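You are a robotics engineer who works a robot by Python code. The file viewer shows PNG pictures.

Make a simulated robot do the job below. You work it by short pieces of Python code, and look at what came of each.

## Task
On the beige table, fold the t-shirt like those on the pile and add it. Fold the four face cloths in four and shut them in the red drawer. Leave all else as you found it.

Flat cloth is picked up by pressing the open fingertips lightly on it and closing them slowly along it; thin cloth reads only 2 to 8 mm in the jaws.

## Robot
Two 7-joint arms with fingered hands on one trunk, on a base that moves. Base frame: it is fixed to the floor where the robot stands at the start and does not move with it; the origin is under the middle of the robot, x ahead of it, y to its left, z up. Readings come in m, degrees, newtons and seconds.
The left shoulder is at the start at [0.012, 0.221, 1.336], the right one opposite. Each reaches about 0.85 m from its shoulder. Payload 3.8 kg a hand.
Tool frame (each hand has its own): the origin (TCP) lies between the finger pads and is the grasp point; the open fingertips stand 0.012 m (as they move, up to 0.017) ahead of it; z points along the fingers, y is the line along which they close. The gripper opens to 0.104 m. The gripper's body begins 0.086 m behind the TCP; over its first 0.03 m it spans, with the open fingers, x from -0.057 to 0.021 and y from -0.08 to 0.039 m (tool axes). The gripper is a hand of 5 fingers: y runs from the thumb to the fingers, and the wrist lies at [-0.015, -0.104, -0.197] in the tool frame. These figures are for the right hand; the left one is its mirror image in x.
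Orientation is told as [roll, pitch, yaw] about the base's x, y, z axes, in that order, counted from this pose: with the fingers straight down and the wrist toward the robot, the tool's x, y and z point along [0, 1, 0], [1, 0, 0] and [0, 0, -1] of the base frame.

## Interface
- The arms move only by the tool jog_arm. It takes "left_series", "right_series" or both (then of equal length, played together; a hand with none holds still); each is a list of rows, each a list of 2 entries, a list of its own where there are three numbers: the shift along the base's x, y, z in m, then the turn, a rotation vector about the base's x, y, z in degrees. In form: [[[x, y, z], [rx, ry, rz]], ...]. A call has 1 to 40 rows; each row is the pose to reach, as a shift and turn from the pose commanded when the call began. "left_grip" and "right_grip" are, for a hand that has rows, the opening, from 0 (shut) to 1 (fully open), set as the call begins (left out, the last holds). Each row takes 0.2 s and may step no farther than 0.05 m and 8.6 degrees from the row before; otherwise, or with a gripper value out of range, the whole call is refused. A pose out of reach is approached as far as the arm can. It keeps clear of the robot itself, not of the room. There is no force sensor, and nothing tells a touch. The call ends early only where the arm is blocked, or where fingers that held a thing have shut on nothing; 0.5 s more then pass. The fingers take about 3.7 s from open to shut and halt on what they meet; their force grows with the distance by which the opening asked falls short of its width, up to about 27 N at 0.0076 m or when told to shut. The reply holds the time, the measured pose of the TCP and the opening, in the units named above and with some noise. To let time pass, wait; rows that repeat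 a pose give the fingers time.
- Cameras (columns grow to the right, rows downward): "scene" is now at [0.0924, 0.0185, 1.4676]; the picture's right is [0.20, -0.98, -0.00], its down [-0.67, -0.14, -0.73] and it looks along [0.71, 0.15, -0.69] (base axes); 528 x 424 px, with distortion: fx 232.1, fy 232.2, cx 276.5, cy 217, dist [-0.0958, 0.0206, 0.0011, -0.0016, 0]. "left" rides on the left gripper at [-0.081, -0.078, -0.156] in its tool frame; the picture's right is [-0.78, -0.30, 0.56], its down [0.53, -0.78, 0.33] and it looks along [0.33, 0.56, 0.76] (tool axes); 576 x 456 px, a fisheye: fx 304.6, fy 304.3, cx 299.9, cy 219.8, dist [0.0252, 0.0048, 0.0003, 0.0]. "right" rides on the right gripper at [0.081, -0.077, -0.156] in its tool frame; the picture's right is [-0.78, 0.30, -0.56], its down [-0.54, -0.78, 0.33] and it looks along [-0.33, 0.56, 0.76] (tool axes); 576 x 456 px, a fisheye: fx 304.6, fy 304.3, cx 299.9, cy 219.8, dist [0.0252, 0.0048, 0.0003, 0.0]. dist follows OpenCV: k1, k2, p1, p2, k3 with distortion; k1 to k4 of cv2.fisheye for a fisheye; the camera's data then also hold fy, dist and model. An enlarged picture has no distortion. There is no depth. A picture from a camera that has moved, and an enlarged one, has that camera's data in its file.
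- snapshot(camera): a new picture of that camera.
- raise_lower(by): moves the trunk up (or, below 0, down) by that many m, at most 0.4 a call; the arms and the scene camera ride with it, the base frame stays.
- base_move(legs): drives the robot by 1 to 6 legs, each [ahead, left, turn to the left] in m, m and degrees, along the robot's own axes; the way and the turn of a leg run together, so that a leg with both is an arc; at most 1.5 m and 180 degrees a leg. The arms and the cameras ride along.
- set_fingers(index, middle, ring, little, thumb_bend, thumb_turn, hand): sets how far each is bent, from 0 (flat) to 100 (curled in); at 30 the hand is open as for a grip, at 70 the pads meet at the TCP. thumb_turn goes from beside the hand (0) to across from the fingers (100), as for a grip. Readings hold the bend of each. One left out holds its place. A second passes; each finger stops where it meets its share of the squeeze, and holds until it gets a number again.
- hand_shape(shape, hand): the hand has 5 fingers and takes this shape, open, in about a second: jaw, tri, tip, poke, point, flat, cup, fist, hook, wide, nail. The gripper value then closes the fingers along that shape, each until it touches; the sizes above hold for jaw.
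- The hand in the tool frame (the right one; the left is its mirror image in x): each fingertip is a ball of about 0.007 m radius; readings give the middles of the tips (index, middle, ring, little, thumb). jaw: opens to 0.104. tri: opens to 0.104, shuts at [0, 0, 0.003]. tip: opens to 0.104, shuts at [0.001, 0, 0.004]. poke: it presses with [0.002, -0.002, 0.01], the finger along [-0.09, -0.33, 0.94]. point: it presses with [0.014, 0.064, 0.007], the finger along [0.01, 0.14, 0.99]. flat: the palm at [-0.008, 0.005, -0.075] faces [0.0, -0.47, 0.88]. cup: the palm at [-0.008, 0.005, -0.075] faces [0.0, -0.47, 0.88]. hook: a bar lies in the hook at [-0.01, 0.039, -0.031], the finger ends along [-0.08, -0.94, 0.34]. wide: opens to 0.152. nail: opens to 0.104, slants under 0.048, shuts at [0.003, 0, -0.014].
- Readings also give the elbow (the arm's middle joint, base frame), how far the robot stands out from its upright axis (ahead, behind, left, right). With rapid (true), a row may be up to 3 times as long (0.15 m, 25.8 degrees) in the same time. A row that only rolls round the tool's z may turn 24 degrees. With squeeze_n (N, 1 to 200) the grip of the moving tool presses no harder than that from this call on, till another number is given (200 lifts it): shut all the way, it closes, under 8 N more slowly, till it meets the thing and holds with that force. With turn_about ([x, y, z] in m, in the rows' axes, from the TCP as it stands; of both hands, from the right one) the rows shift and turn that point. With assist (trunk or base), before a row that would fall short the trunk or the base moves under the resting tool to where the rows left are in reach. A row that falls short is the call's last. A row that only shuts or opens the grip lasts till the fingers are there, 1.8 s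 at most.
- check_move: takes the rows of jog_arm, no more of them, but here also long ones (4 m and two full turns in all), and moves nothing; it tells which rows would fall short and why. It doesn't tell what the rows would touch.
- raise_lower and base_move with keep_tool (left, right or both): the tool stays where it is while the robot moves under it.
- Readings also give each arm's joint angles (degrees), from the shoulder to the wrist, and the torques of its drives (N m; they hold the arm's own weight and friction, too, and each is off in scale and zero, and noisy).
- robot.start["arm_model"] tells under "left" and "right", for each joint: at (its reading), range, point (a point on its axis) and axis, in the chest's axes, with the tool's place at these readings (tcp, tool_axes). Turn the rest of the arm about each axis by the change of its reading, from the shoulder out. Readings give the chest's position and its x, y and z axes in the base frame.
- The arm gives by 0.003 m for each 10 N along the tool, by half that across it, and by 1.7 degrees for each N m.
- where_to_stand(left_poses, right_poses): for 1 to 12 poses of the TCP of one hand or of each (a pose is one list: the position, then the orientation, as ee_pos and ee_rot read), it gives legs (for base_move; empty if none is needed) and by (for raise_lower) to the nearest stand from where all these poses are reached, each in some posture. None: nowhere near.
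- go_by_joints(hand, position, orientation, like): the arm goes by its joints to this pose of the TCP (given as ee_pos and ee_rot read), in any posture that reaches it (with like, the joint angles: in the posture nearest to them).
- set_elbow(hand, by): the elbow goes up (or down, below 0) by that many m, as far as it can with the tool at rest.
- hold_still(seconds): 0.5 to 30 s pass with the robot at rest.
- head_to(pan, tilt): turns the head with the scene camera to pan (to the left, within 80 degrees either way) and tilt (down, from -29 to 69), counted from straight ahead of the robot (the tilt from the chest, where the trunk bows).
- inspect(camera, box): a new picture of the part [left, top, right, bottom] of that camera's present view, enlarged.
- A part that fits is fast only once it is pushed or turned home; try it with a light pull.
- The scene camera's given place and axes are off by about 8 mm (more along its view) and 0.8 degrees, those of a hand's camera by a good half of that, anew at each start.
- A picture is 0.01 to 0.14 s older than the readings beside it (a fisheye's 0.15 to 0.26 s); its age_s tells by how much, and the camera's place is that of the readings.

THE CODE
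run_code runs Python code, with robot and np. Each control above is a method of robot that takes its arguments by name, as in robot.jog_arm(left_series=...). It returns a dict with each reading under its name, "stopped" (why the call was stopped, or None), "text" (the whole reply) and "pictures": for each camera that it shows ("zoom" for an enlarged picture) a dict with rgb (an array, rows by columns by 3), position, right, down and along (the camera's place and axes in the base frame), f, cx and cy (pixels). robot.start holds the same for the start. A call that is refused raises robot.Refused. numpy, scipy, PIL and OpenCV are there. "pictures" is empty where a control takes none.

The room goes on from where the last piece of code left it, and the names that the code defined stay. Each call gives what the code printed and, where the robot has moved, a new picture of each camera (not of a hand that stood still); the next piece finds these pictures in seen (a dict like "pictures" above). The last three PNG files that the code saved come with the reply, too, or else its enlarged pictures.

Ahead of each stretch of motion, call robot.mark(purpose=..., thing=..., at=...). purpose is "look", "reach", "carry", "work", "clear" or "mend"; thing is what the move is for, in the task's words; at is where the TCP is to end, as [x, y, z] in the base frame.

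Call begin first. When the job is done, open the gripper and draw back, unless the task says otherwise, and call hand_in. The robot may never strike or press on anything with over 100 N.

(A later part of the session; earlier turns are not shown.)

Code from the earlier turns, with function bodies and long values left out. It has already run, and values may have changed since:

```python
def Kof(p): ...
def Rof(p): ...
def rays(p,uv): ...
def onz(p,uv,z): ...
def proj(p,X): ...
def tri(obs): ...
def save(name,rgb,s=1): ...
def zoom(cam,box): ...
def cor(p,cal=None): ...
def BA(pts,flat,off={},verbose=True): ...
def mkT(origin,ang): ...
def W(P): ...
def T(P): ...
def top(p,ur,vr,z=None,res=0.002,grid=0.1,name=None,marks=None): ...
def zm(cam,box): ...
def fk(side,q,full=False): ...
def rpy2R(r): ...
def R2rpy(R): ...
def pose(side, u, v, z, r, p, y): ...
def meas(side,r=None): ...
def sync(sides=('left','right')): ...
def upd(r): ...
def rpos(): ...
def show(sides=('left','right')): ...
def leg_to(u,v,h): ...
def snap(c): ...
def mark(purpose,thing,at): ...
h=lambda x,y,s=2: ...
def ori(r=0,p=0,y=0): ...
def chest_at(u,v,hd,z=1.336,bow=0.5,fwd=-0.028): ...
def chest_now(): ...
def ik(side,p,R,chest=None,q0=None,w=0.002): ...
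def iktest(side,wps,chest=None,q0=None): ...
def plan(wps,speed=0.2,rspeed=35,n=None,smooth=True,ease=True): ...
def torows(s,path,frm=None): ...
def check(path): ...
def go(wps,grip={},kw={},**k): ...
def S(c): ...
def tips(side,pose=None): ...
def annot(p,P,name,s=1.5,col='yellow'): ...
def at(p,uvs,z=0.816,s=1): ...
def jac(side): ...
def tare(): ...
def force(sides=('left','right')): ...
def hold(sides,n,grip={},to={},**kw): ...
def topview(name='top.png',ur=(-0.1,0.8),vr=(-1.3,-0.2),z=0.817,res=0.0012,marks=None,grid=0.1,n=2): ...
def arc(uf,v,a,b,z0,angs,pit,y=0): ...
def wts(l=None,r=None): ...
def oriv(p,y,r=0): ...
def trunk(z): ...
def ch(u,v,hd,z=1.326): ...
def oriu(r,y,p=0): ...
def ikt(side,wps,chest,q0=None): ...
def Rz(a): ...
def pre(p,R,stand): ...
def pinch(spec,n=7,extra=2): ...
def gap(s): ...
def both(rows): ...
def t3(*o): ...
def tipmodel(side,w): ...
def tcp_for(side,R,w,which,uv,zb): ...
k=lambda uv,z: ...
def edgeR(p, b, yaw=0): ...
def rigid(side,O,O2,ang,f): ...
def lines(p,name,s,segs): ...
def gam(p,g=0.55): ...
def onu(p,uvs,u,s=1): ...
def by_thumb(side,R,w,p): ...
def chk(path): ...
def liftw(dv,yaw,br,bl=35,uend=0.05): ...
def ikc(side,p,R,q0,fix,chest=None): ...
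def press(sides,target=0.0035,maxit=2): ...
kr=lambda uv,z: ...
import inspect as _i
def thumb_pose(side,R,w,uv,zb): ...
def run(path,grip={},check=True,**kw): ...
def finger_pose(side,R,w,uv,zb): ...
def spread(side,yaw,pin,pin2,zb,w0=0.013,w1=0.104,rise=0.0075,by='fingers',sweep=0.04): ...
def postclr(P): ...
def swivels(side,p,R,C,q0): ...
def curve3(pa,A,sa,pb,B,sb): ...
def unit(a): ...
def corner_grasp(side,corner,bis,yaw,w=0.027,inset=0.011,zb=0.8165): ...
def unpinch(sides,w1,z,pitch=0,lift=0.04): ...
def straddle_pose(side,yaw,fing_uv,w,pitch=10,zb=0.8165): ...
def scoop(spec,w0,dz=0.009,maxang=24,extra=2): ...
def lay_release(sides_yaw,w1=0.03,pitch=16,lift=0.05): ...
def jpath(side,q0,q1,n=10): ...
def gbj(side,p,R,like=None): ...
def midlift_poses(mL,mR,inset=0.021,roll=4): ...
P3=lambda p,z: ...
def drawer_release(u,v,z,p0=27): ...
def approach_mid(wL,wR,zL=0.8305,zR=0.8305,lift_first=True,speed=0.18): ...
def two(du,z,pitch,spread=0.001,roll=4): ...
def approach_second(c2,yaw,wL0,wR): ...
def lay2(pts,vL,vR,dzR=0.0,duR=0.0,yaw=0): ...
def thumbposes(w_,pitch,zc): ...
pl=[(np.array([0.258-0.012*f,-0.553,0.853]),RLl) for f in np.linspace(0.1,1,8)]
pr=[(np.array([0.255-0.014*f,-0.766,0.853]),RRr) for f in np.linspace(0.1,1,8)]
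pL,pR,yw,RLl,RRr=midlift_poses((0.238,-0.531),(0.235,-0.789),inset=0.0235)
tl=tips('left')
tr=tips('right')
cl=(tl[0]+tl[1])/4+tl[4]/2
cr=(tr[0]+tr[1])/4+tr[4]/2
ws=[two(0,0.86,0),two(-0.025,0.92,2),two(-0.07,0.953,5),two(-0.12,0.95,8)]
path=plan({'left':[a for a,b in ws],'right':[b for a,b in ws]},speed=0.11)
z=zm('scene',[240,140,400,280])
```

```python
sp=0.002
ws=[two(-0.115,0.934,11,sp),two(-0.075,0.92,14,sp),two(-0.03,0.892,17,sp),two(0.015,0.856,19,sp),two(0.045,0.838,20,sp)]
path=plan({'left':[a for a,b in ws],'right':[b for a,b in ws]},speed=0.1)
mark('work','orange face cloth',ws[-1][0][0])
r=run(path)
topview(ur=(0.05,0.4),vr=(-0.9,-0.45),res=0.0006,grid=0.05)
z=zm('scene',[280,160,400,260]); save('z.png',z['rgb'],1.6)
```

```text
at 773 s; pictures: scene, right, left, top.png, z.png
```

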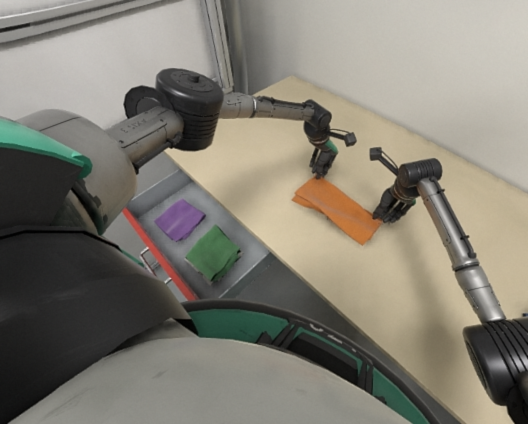

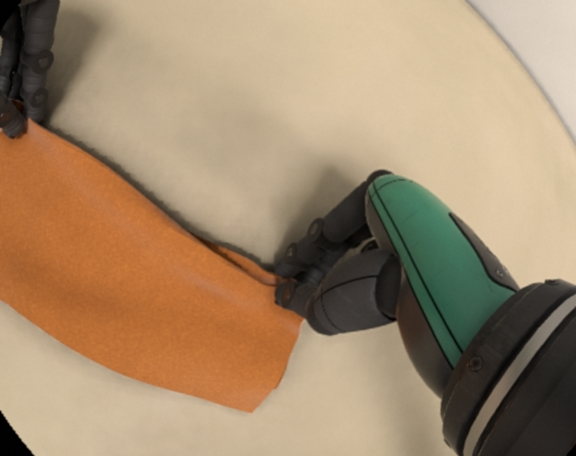

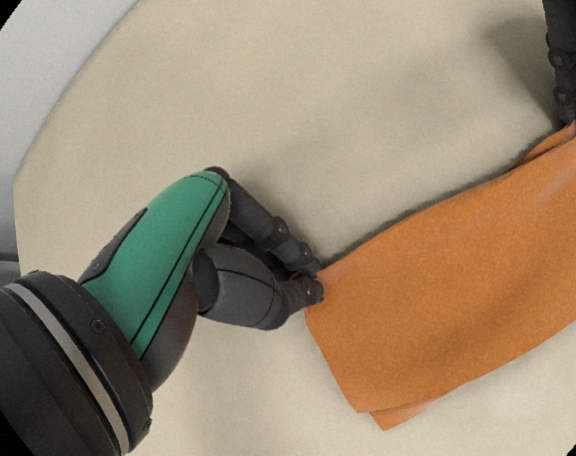

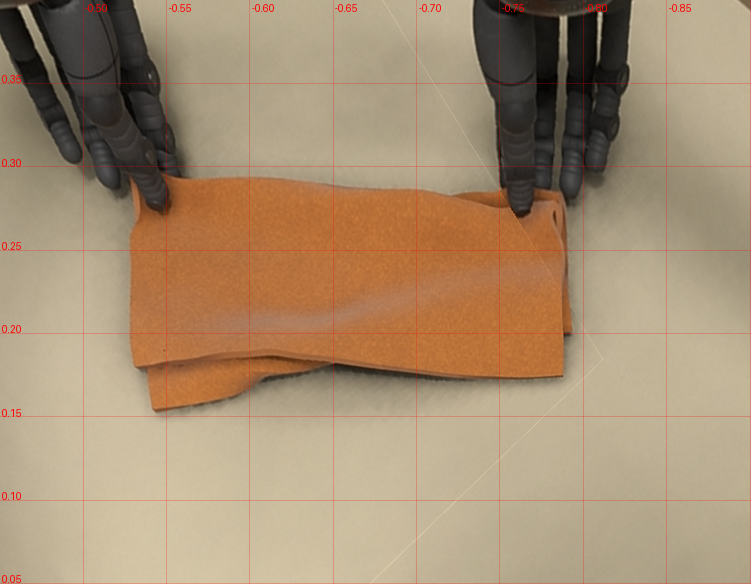

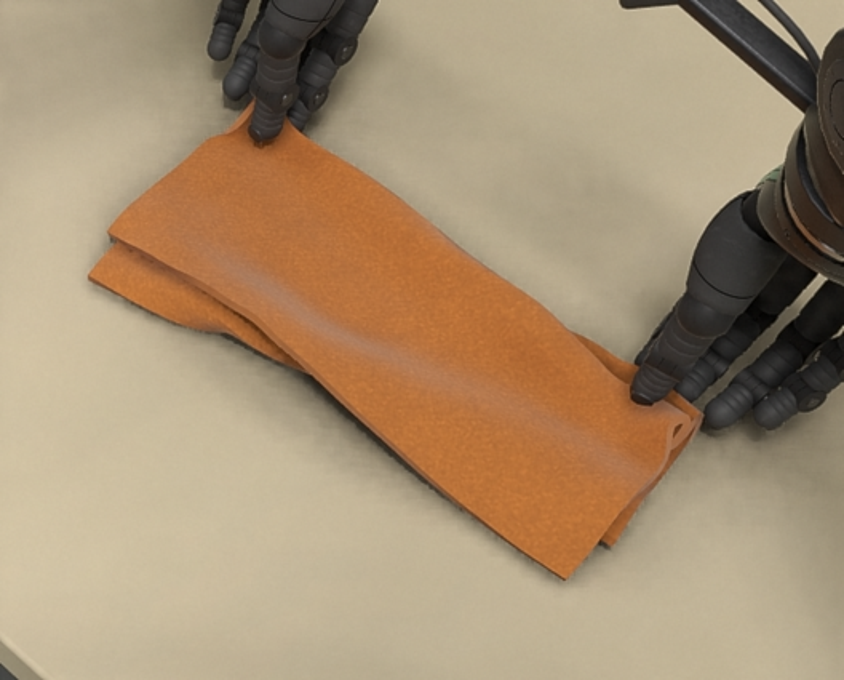

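```python
rel=[two(0.047,0.8385,19),two(0.050,0.840,18),two(0.054,0.842,17),two(0.058,0.845,16),two(0.062,0.85,14),two(0.066,0.862,11),two(0.066,0.88,7)]
path={'left':[a for a,b in rel],'right':[b for a,b in rel]}
mark('clear','orange face cloth',path['left'][-1][0])
r=run(path,grip={'left':0.52,'right':0.5})
topview(ur=(0.05,0.4),vr=(-0.9,-0.45),res=0.0006,grid=0.05)
z=zm('scene',[280,160,400,260]); save('z.png',z['rgb'],1.6)
```

```text
at 775 s; pictures: scene, right, left, top.png, z.png
```

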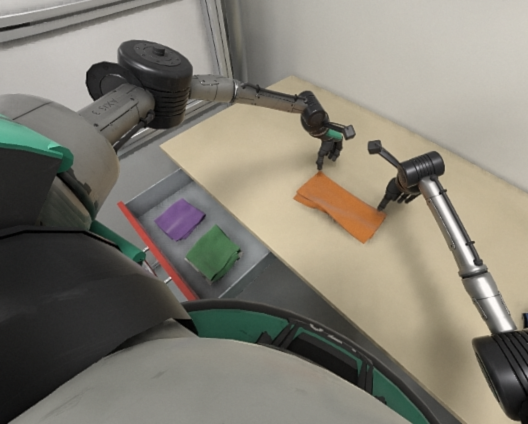

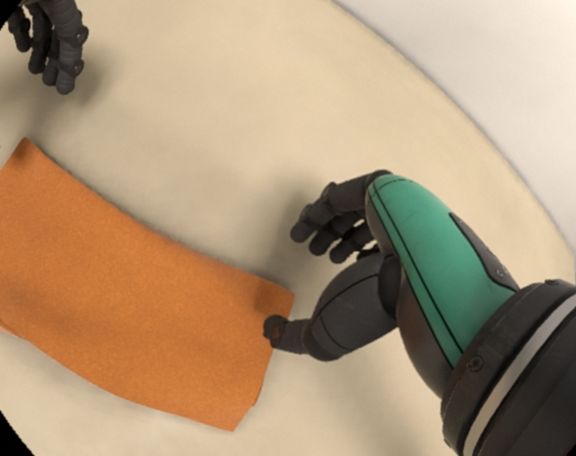

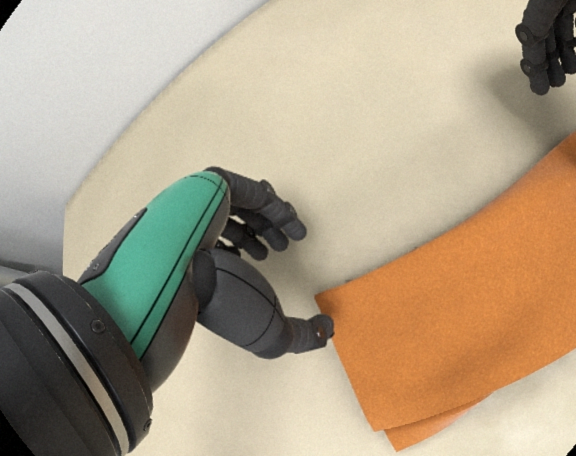

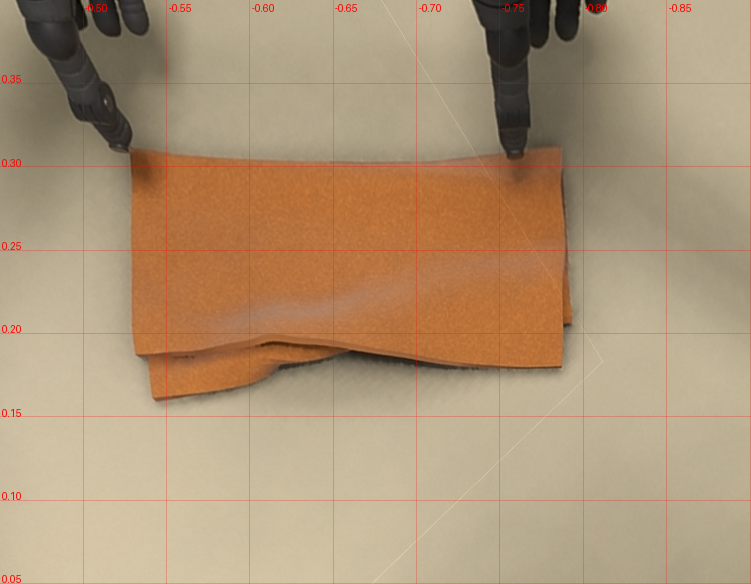

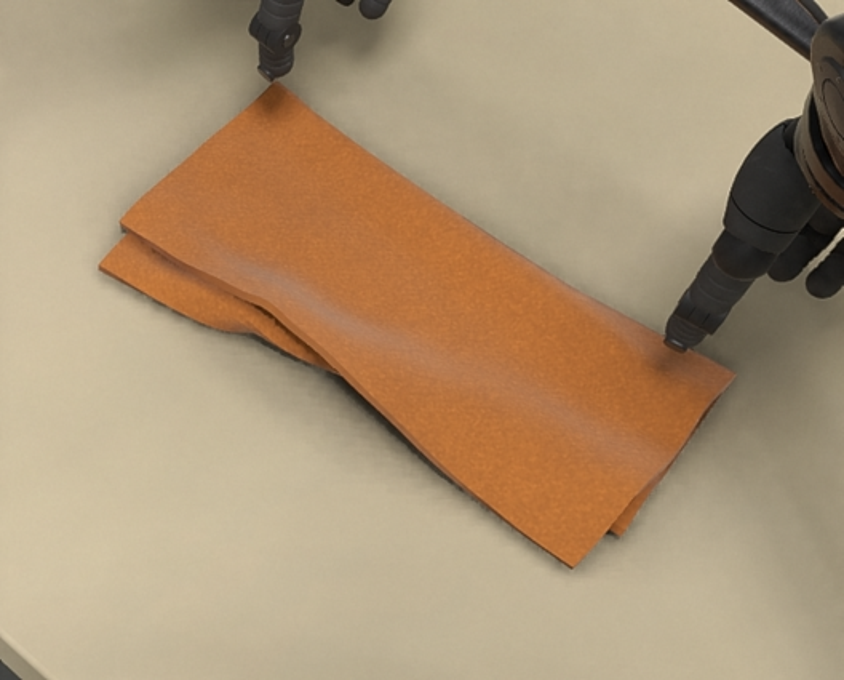

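```python
c2=np.array([0.249,-0.663])
path,R2=approach_second(c2,91,[(np.array([0.285,-0.585,0.895]),ori(-2,3,30)),(np.array([0.257,-0.647,0.88]),ori(0,0,76))],
   [(np.array([0.305,-0.85,0.905]),ori(3,4,2)),(np.array([0.30,-0.95,0.925]),ori(1,1,4)),(np.array([0.295,-0.98,0.93]),ori(0,0,5)),(np.array([0.295,-0.985,0.93]),ori(0,0,5))])
print(len(path['left']),chk(path))
mark('reach','orange face cloth',P3(c2,0.8335))
r=run(path,grip={'left':0.51})
show(['left']); print(tips('left'))
```

```text
15 ['every row is in reach']
t 778.1 robot [-0.2489 -0.8604 15.1839] chest [-0.268  -0.8648  1.277 ] bow 1.9 out [0.57, 0.37, 0.35, 0.52]
left [ 0.2489 -0.6639  0.8351] [ 0.2  0.  91.2] w 0.0529 err [-0.1 -0.9  1.6] q [73.6, -3.1, -109.6, 46.8, 60.9, -89.8, 135.5] elbow [-0.0142 -0.6101  1.176 ]
[[ 0.2539 -0.6292  0.831 ]
 [ 0.2371 -0.6308  0.8308]
 [ 0.2213 -0.6303  0.8347]
 [ 0.2062 -0.6293  0.8467]
 [ 0.2496 -0.6977  0.8319]]
at 778 s; pictures: scene, right, left
```

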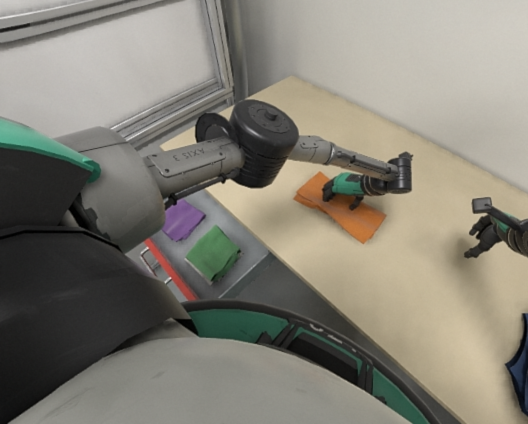

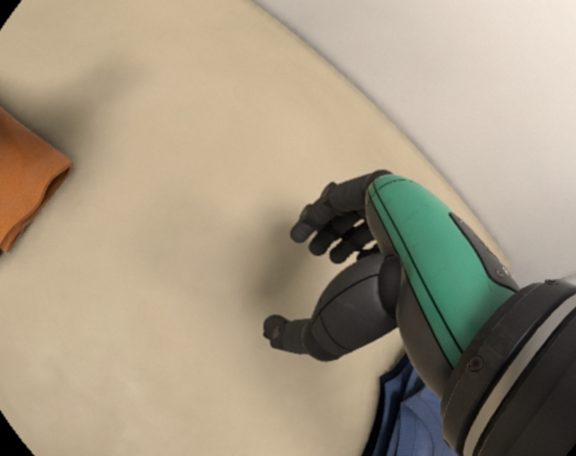

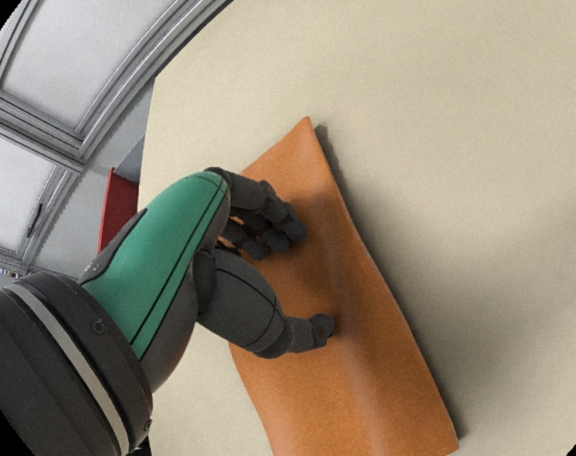

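```python
mark('work','orange face cloth',P3(c2,0.832))
r=run({'left':[(P3(c2,0.832),R2)]*10},grip={'left':0.0})
print(gap('left')); show(['left']); print(tips('left'))
a=snap('left'); save('l.png',a['rgb'],1.5)
z=zm('scene',[280,160,400,260]); save('z.png',z['rgb'],1.5)
```

```text
[26.7 22.8 18.8]
t 780.6 robot [-0.249  -0.8604 15.2839] chest [-0.2687 -0.8648  1.2773] bow 1.8 out [0.57, 0.37, 0.35, 0.52]
left [ 0.2498 -0.6634  0.8352] [ 0.1  0.  91.2] w 0.0018 err [ 0.8 -0.4  3.2] q [71.8, -2.8, -105.9, 46.2, 57.0, -90.9, 134.5] elbow [-0.0165 -0.6104  1.1701]
[[ 0.2562 -0.6547  0.8305]
 [ 0.2387 -0.6589  0.8304]
 [ 0.2221 -0.6633  0.8348]
 [ 0.2062 -0.6626  0.8475]
 [ 0.2495 -0.6815  0.8308]]
at 781 s; pictures: scene, left, l.png, z.png
```

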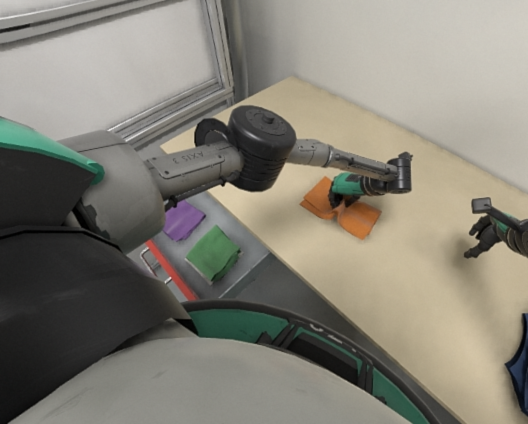

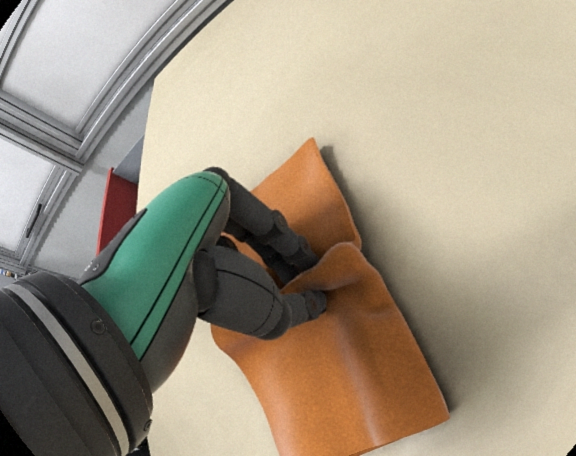

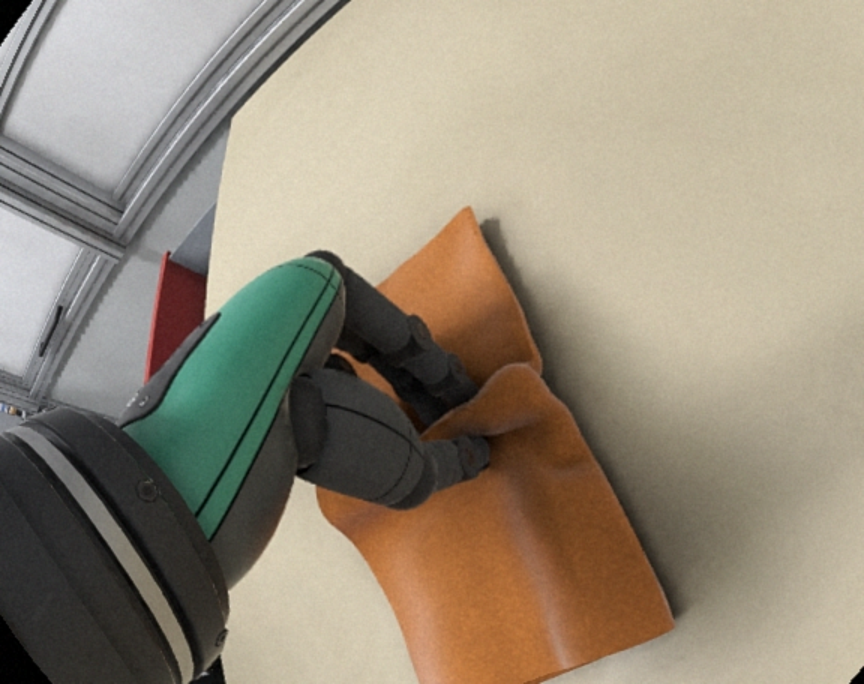

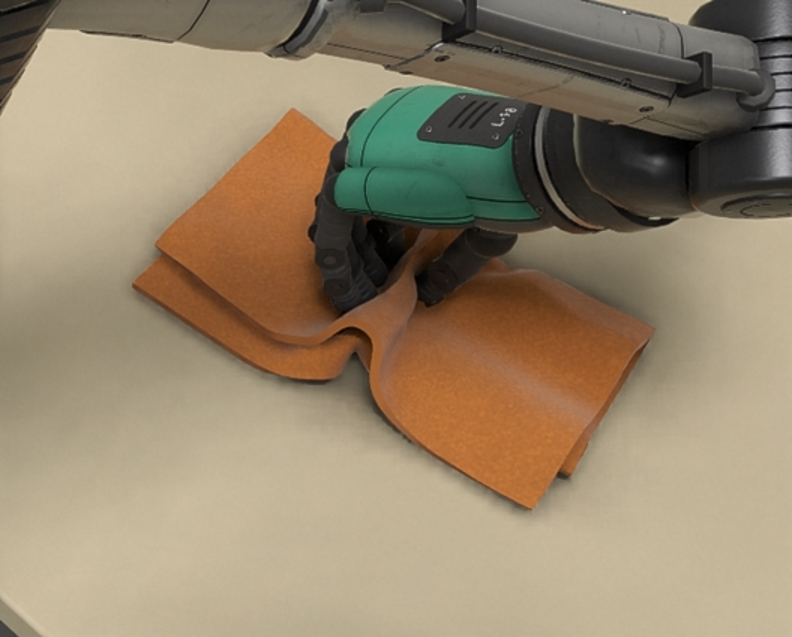

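```python
wp=[(P3(c2,0.87),R2),(np.array([0.235,-0.657,0.93]),ori(0,2,91)),(np.array([0.195,-0.615,0.967]),ori(0,6,90))]
path=plan({'left':wp},speed=0.12)
mark('work','orange face cloth',wp[-1][0])
r=run(path,grip={'left':0.0},squeeze_n=10)
print(gap('left'))
z=zm('scene',[250,130,390,250]); save('z.png',z['rgb'],1.5)
a=snap('left'); save('l.png',a['rgb'],1.5)
```

```text
[18.9 20.6 15.8]
at 783 s; pictures: scene, left, z.png, l.png
```

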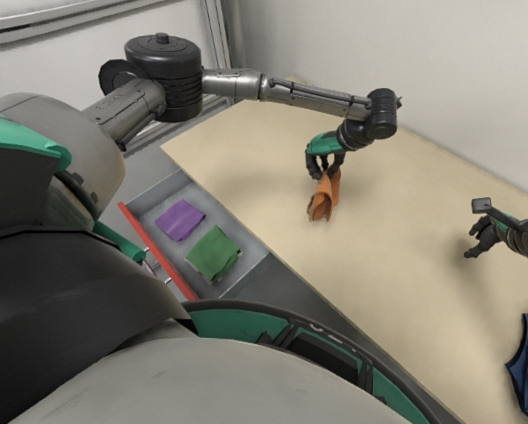

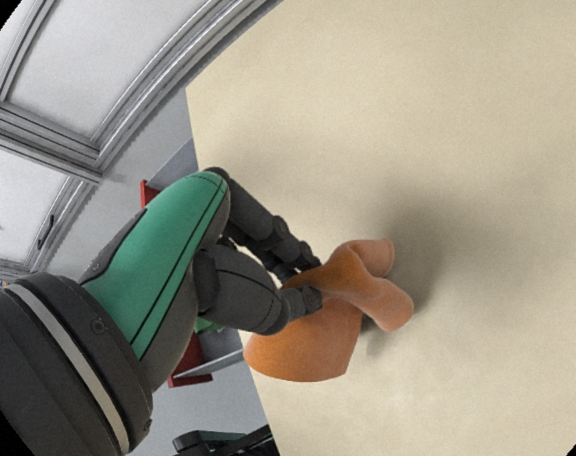

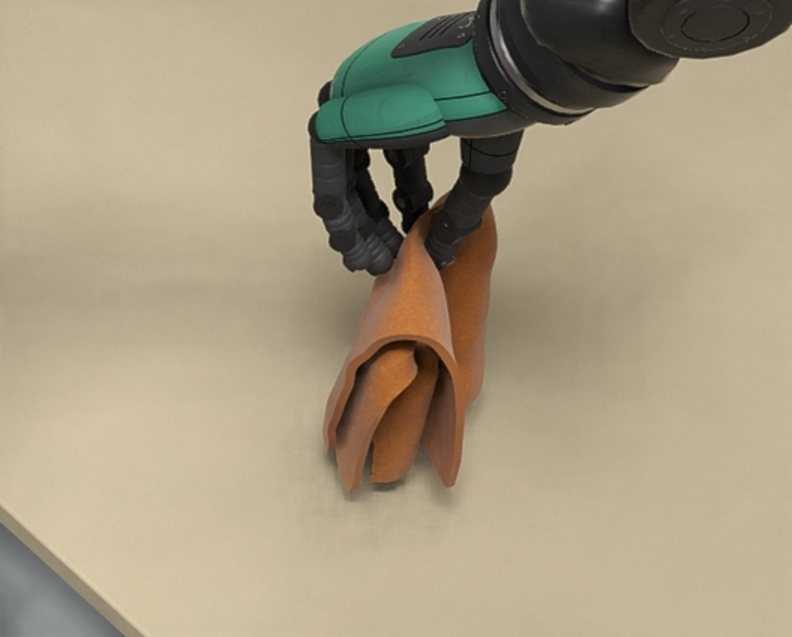

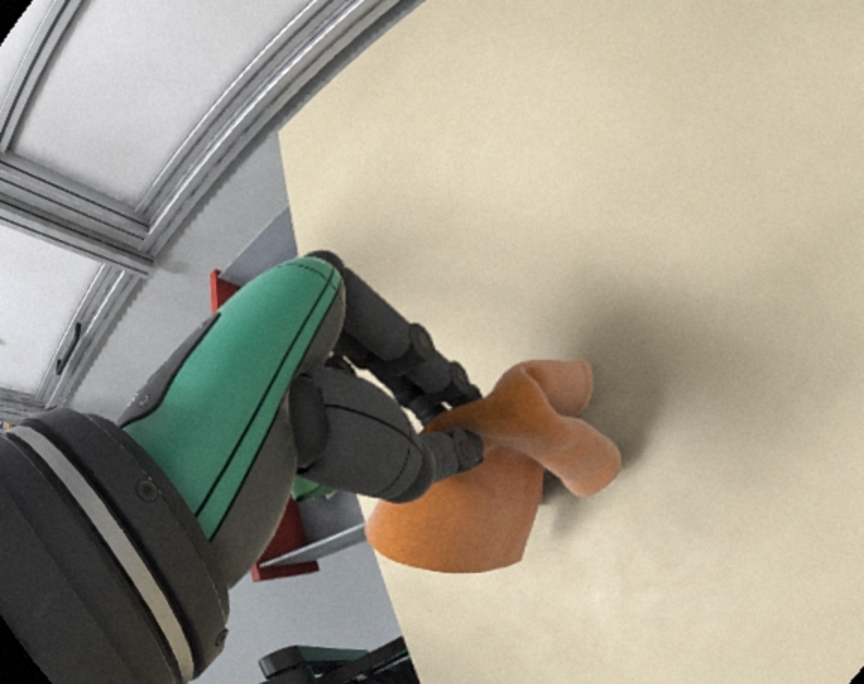

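```python
wp=[(np.array([0.10,-0.51,0.967]),ori(0,10,89)),(np.array([-0.015,-0.385,0.962]),ori(0,15,88)),(np.array([-0.10,-0.32,0.92]),ori(0,21,90)),(np.array([-0.11,-0.315,0.875]),ori(0,24,90)),(np.array([-0.11,-0.315,0.852]),ori(0,25,90))]
path=plan({'left':wp},speed=0.18); print(len(path['left']),chk(path))
mark('carry','orange face cloth',wp[-1][0])
r=run(path)
print(gap('left')); show(['left'])
a=snap('left'); save('l.png',a['rgb'],1.5)
z=zm('scene',[130,170,260,290]); save('z.png',z['rgb'],1.6)
```

```text
15 ['every row is in reach']
[19.4 21.4 16. ]
t 788.8 robot [-0.2489 -0.8604 15.1839] chest [-0.2674 -0.8643  1.2754] bow 1.9 out [0.55, 0.37, 0.57, 0.52]
left [-0.1093 -0.315   0.8515] [ 0.5 25.  90.2] w 0.0 err [ 0.7 -0.  -0.5] q [77.1, 99.1, -112.0, 109.5, 64.1, -55.7, 96.4] elbow [-0.3862 -0.3635  1.2679]
at 789 s; pictures: scene, left, l.png, z.png
```

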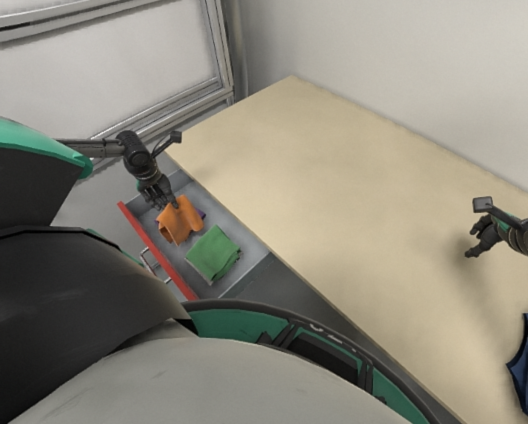

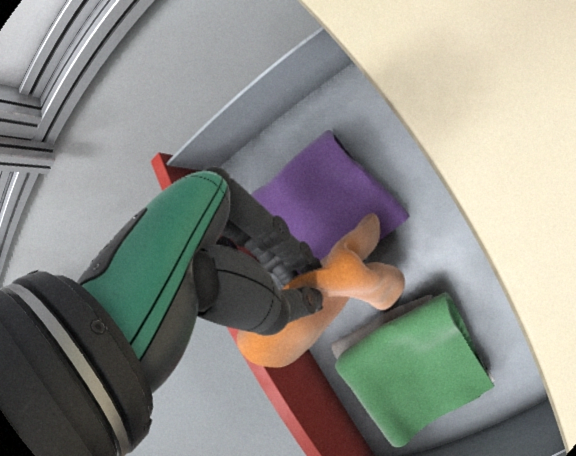

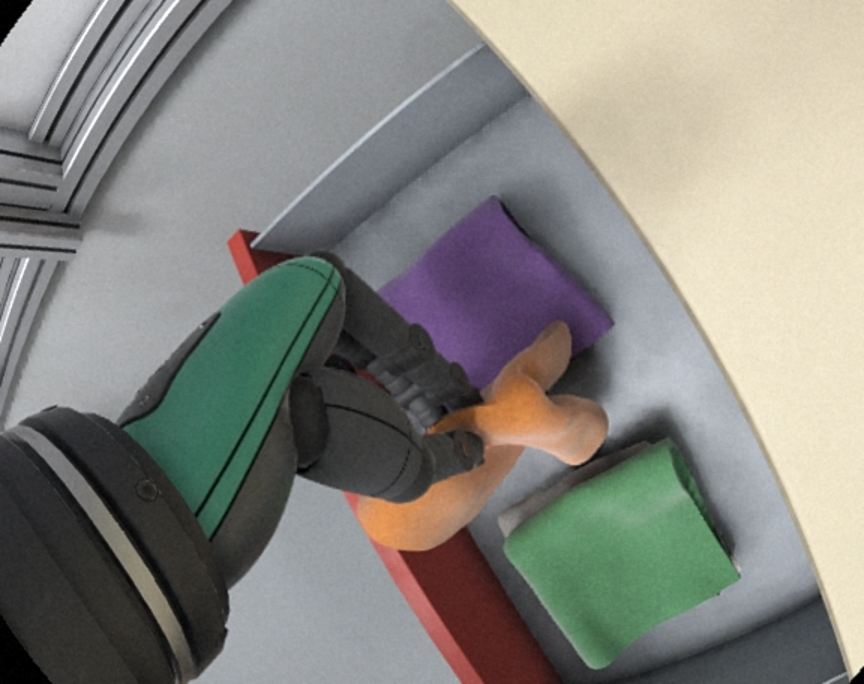

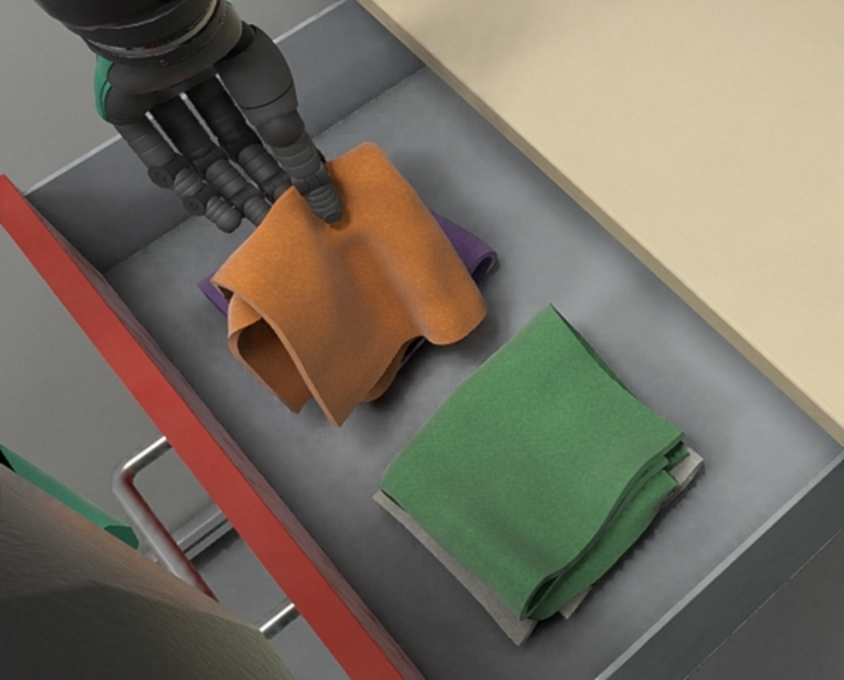

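```python
wp=[(np.array([-0.11,-0.315,0.83]),ori(0,26,90)),(np.array([-0.11,-0.28,0.817]),ori(0,26,90)),(np.array([-0.11,-0.243,0.798]),ori(0,25,90)),(np.array([-0.11,-0.214,0.77]),ori(0,22,90)),(np.array([-0.11,-0.202,0.746]),ori(0,17,90))]
path=plan({'left':wp},speed=0.075,rspeed=25)
mark('carry','orange face cloth',wp[-1][0])
r=run(path)
print(gap('left')); show(['left'])
a=snap('left'); save('l.png',a['rgb'],1.5)
z=zm('scene',[130,170,260,290]); save('z.png',z['rgb'],1.6)
```

```text
[20.1 21.3 15.9]
t 792.2 robot [-0.2489 -0.8604 15.1839] chest [-0.2678 -0.8644  1.277 ] bow 1.9 out [0.55, 0.37, 0.67, 0.52]
left [-0.1088 -0.202   0.7458] [ 0.3 17.  90.2] w 0.0 err [ 1.2  0.  -0.2] q [68.5, 77.6, -122.2, 74.4, 68.2, -32.8, 95.5] elbow [-0.2912 -0.3514  1.2269]
at 792 s; pictures: scene, left, l.png, z.png
```

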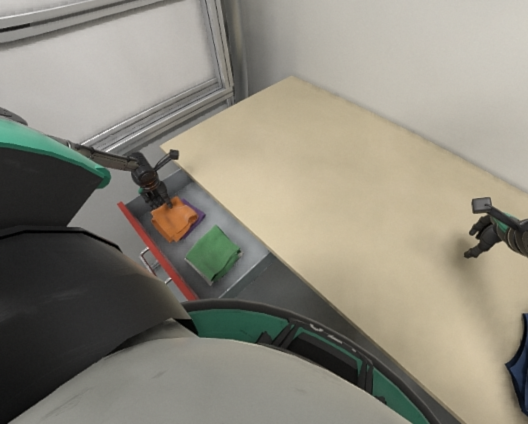

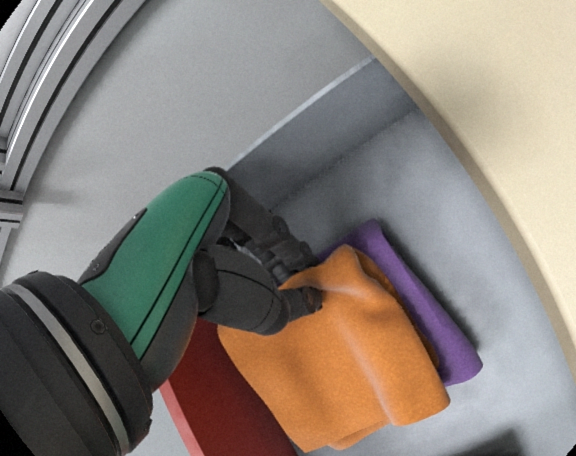

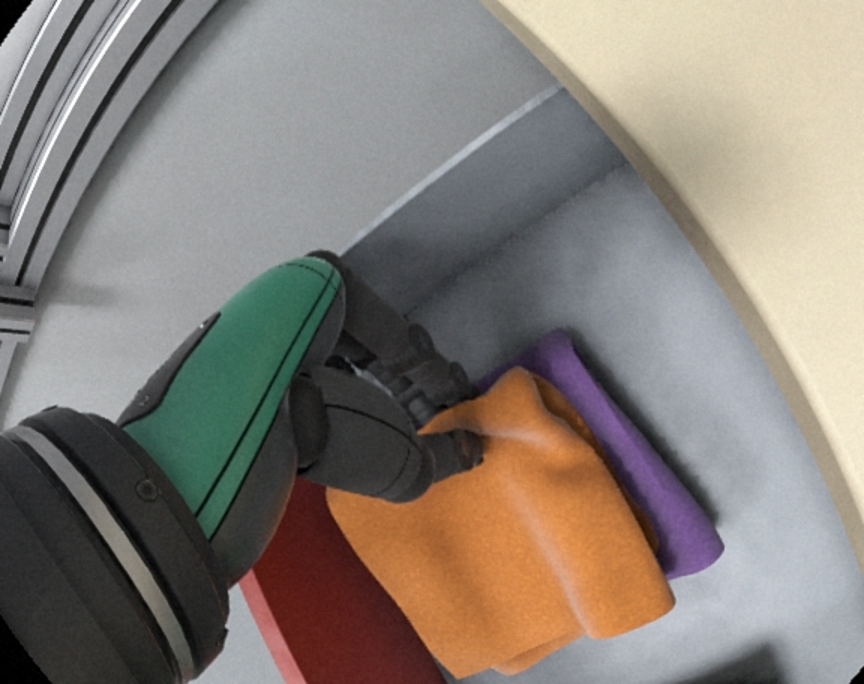

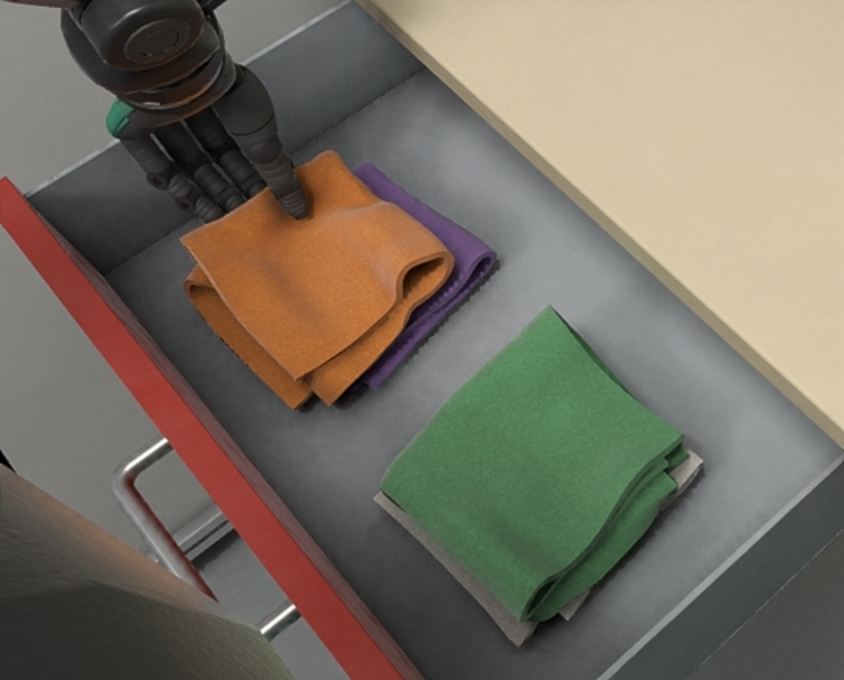

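```python
pts=[(-0.202,0.747,16),(-0.202,0.748,14),(-0.201,0.750,12),(-0.200,0.753,10),(-0.198,0.759,9),(-0.196,0.772,8),(-0.196,0.794,7),(-0.2,0.822,7),(-0.21,0.85,7)]
path={'left':[(np.array([-0.11,v_,z_]),ori(0,p_,90)) for v_,z_,p_ in pts]}
mark('clear','orange face cloth',path['left'][-1][0])
r=run(path,grip={'left':0.33},squeeze_n=200)
show(['left'])
a=snap('left'); save('l.png',a['rgb'],1.5)
z=zm('scene',[130,170,260,290]); save('z.png',z['rgb'],1.6)
im=top([z],(-0.25,0.02),(-0.62,-0.12),0.73,res=0.0005,grid=0.05,name='top.png')
```

```text
t 794.5 robot [-0.2489 -0.8604 15.1839] chest [-0.2681 -0.8648  1.277 ] bow 1.9 out [0.55, 0.37, 0.66, 0.52]
left [-0.1095 -0.21    0.8498] [ 0.1  6.8 90.1] w 0.0345 err [ 0.5 -0.  -0.2] q [75.3, 95.6, -112.5, 100.1, 45.5, -53.1, 105.0] elbow [-0.3697 -0.3593  1.2649]
at 794 s; pictures: scene, left, l.png, z.png, top.png
```

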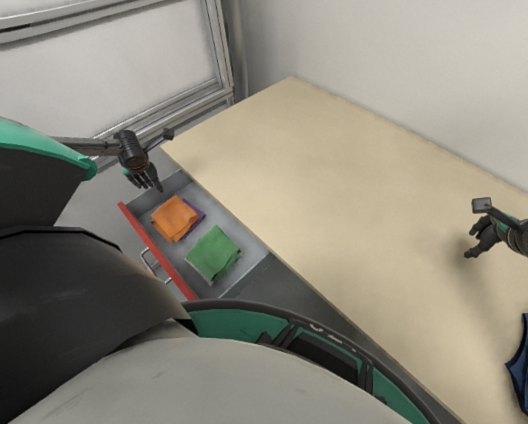

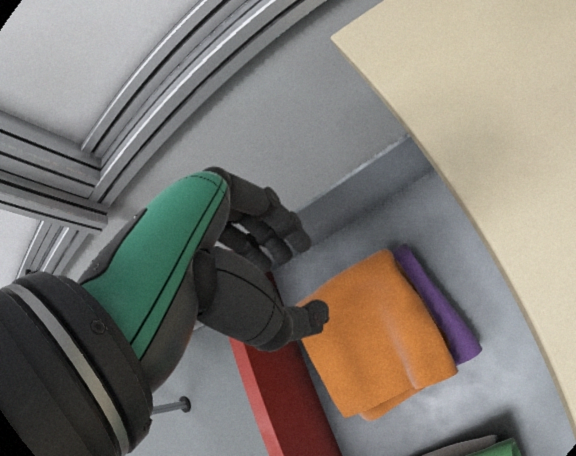

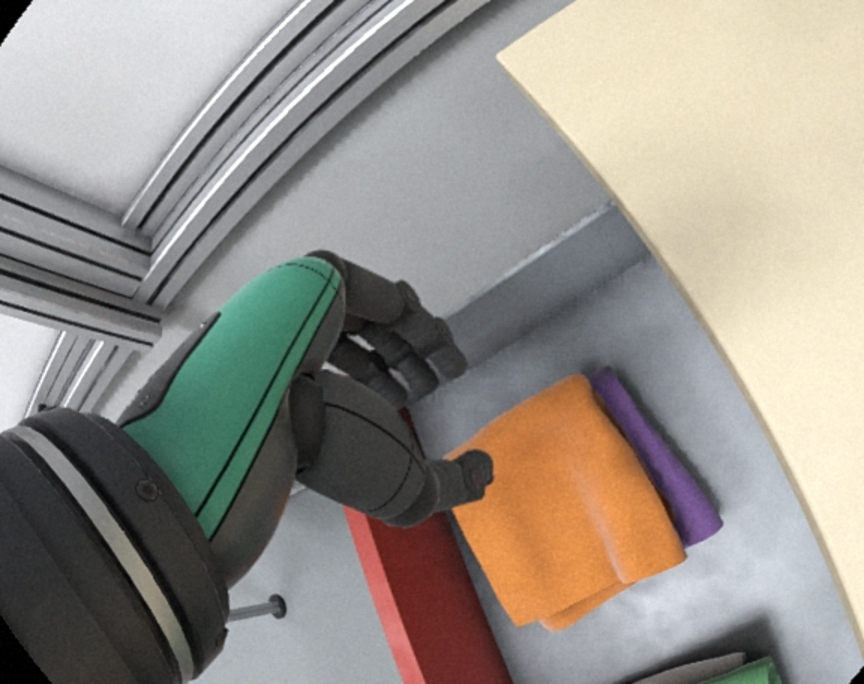

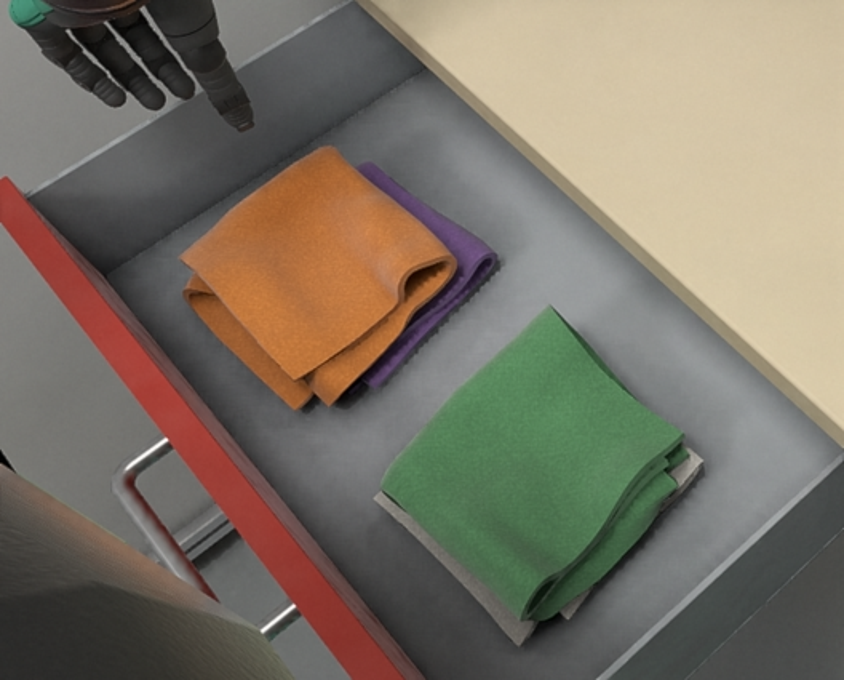

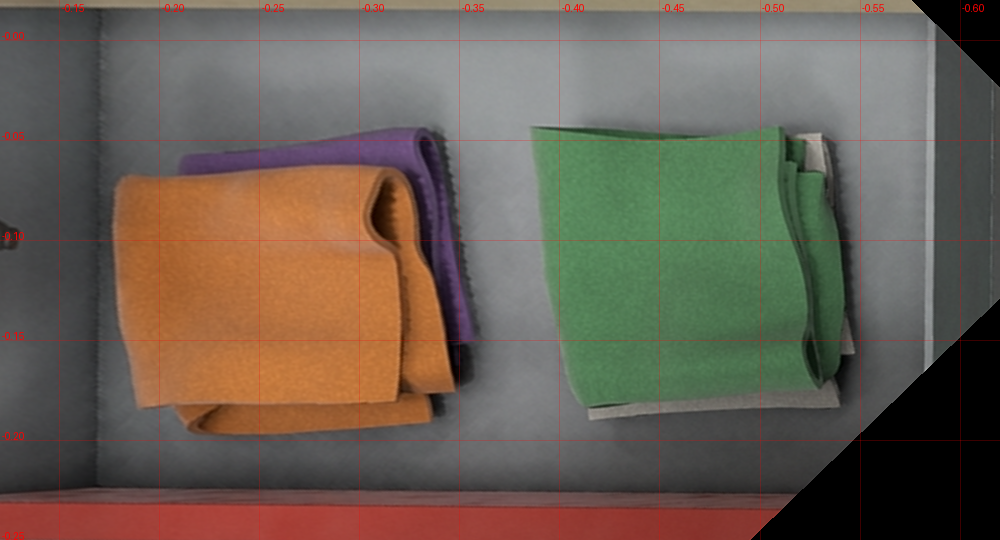

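```python
s1=snap('scene'); l1=snap('left')
save('s1',s1['rgb'],2); save('l1',l1['rgb'],1.5)
show(['left','right'])
import inspect as _i
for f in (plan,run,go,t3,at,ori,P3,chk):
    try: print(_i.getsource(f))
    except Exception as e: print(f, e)
```

```text
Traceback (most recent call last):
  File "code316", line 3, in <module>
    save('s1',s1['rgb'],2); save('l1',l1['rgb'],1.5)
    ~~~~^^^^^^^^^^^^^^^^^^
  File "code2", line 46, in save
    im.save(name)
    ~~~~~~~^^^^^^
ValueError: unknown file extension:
at 794 s; pictures: none, as the robot has not moved
```

```python
save('s1.png',s1['rgb'],2); save('l1.png',l1['rgb'],1.5)
show(['left','right'])
import inspect as _i
```

```text
t 794.5 robot [-0.2489 -0.8604 15.1839] chest [-0.2681 -0.8648  1.277 ] bow 1.9 out [0.55, 0.37, 0.66, 0.52]
left [-0.1095 -0.21    0.8498] [ 0.1  6.8 90.1] w 0.0345 err [ 0.5 -0.  -0.2] q [75.3, 95.6, -112.5, 100.1, 45.5, -53.1, 105.0] elbow [-0.3697 -0.3593  1.2649]
right [ 0.2939 -0.9861  0.9302] [0.3 0.1 5. ] w 0.0517 err [-1.1 -1.1  0.2] q [20.4, 50.9, -30.1, 112.4, 26.4, -72.7, 49.2] elbow [-0.0292 -1.2536  1.0989]
<lambda> (p, z)
at 794 s; pictures: s1.png, l1.png
```

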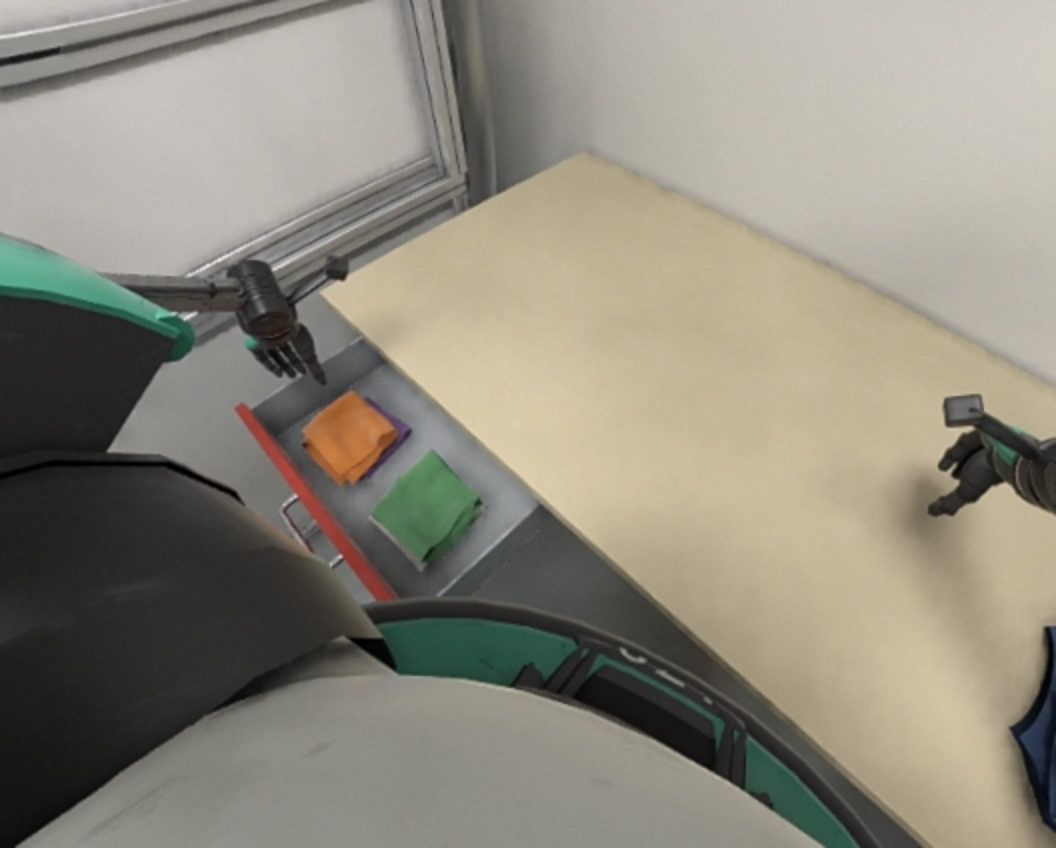

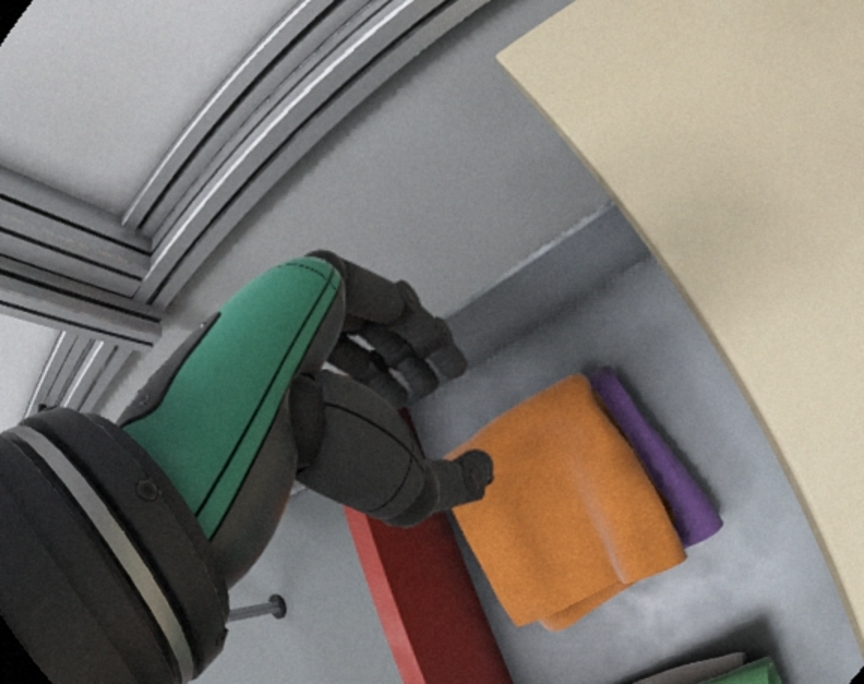

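```python
z1=zm('scene',[135,180,255,295]); 
z2=zm('left',[280,220,500,440])
print(z1['rgb'].shape,z2['rgb'].shape)
save('z1.png',z1['rgb'],1.8); save('z2.png',z2['rgb'],1.8)
```

```text
(425, 528, 3) (576, 576, 3)
at 794 s; pictures: z1.png, z2.png
```

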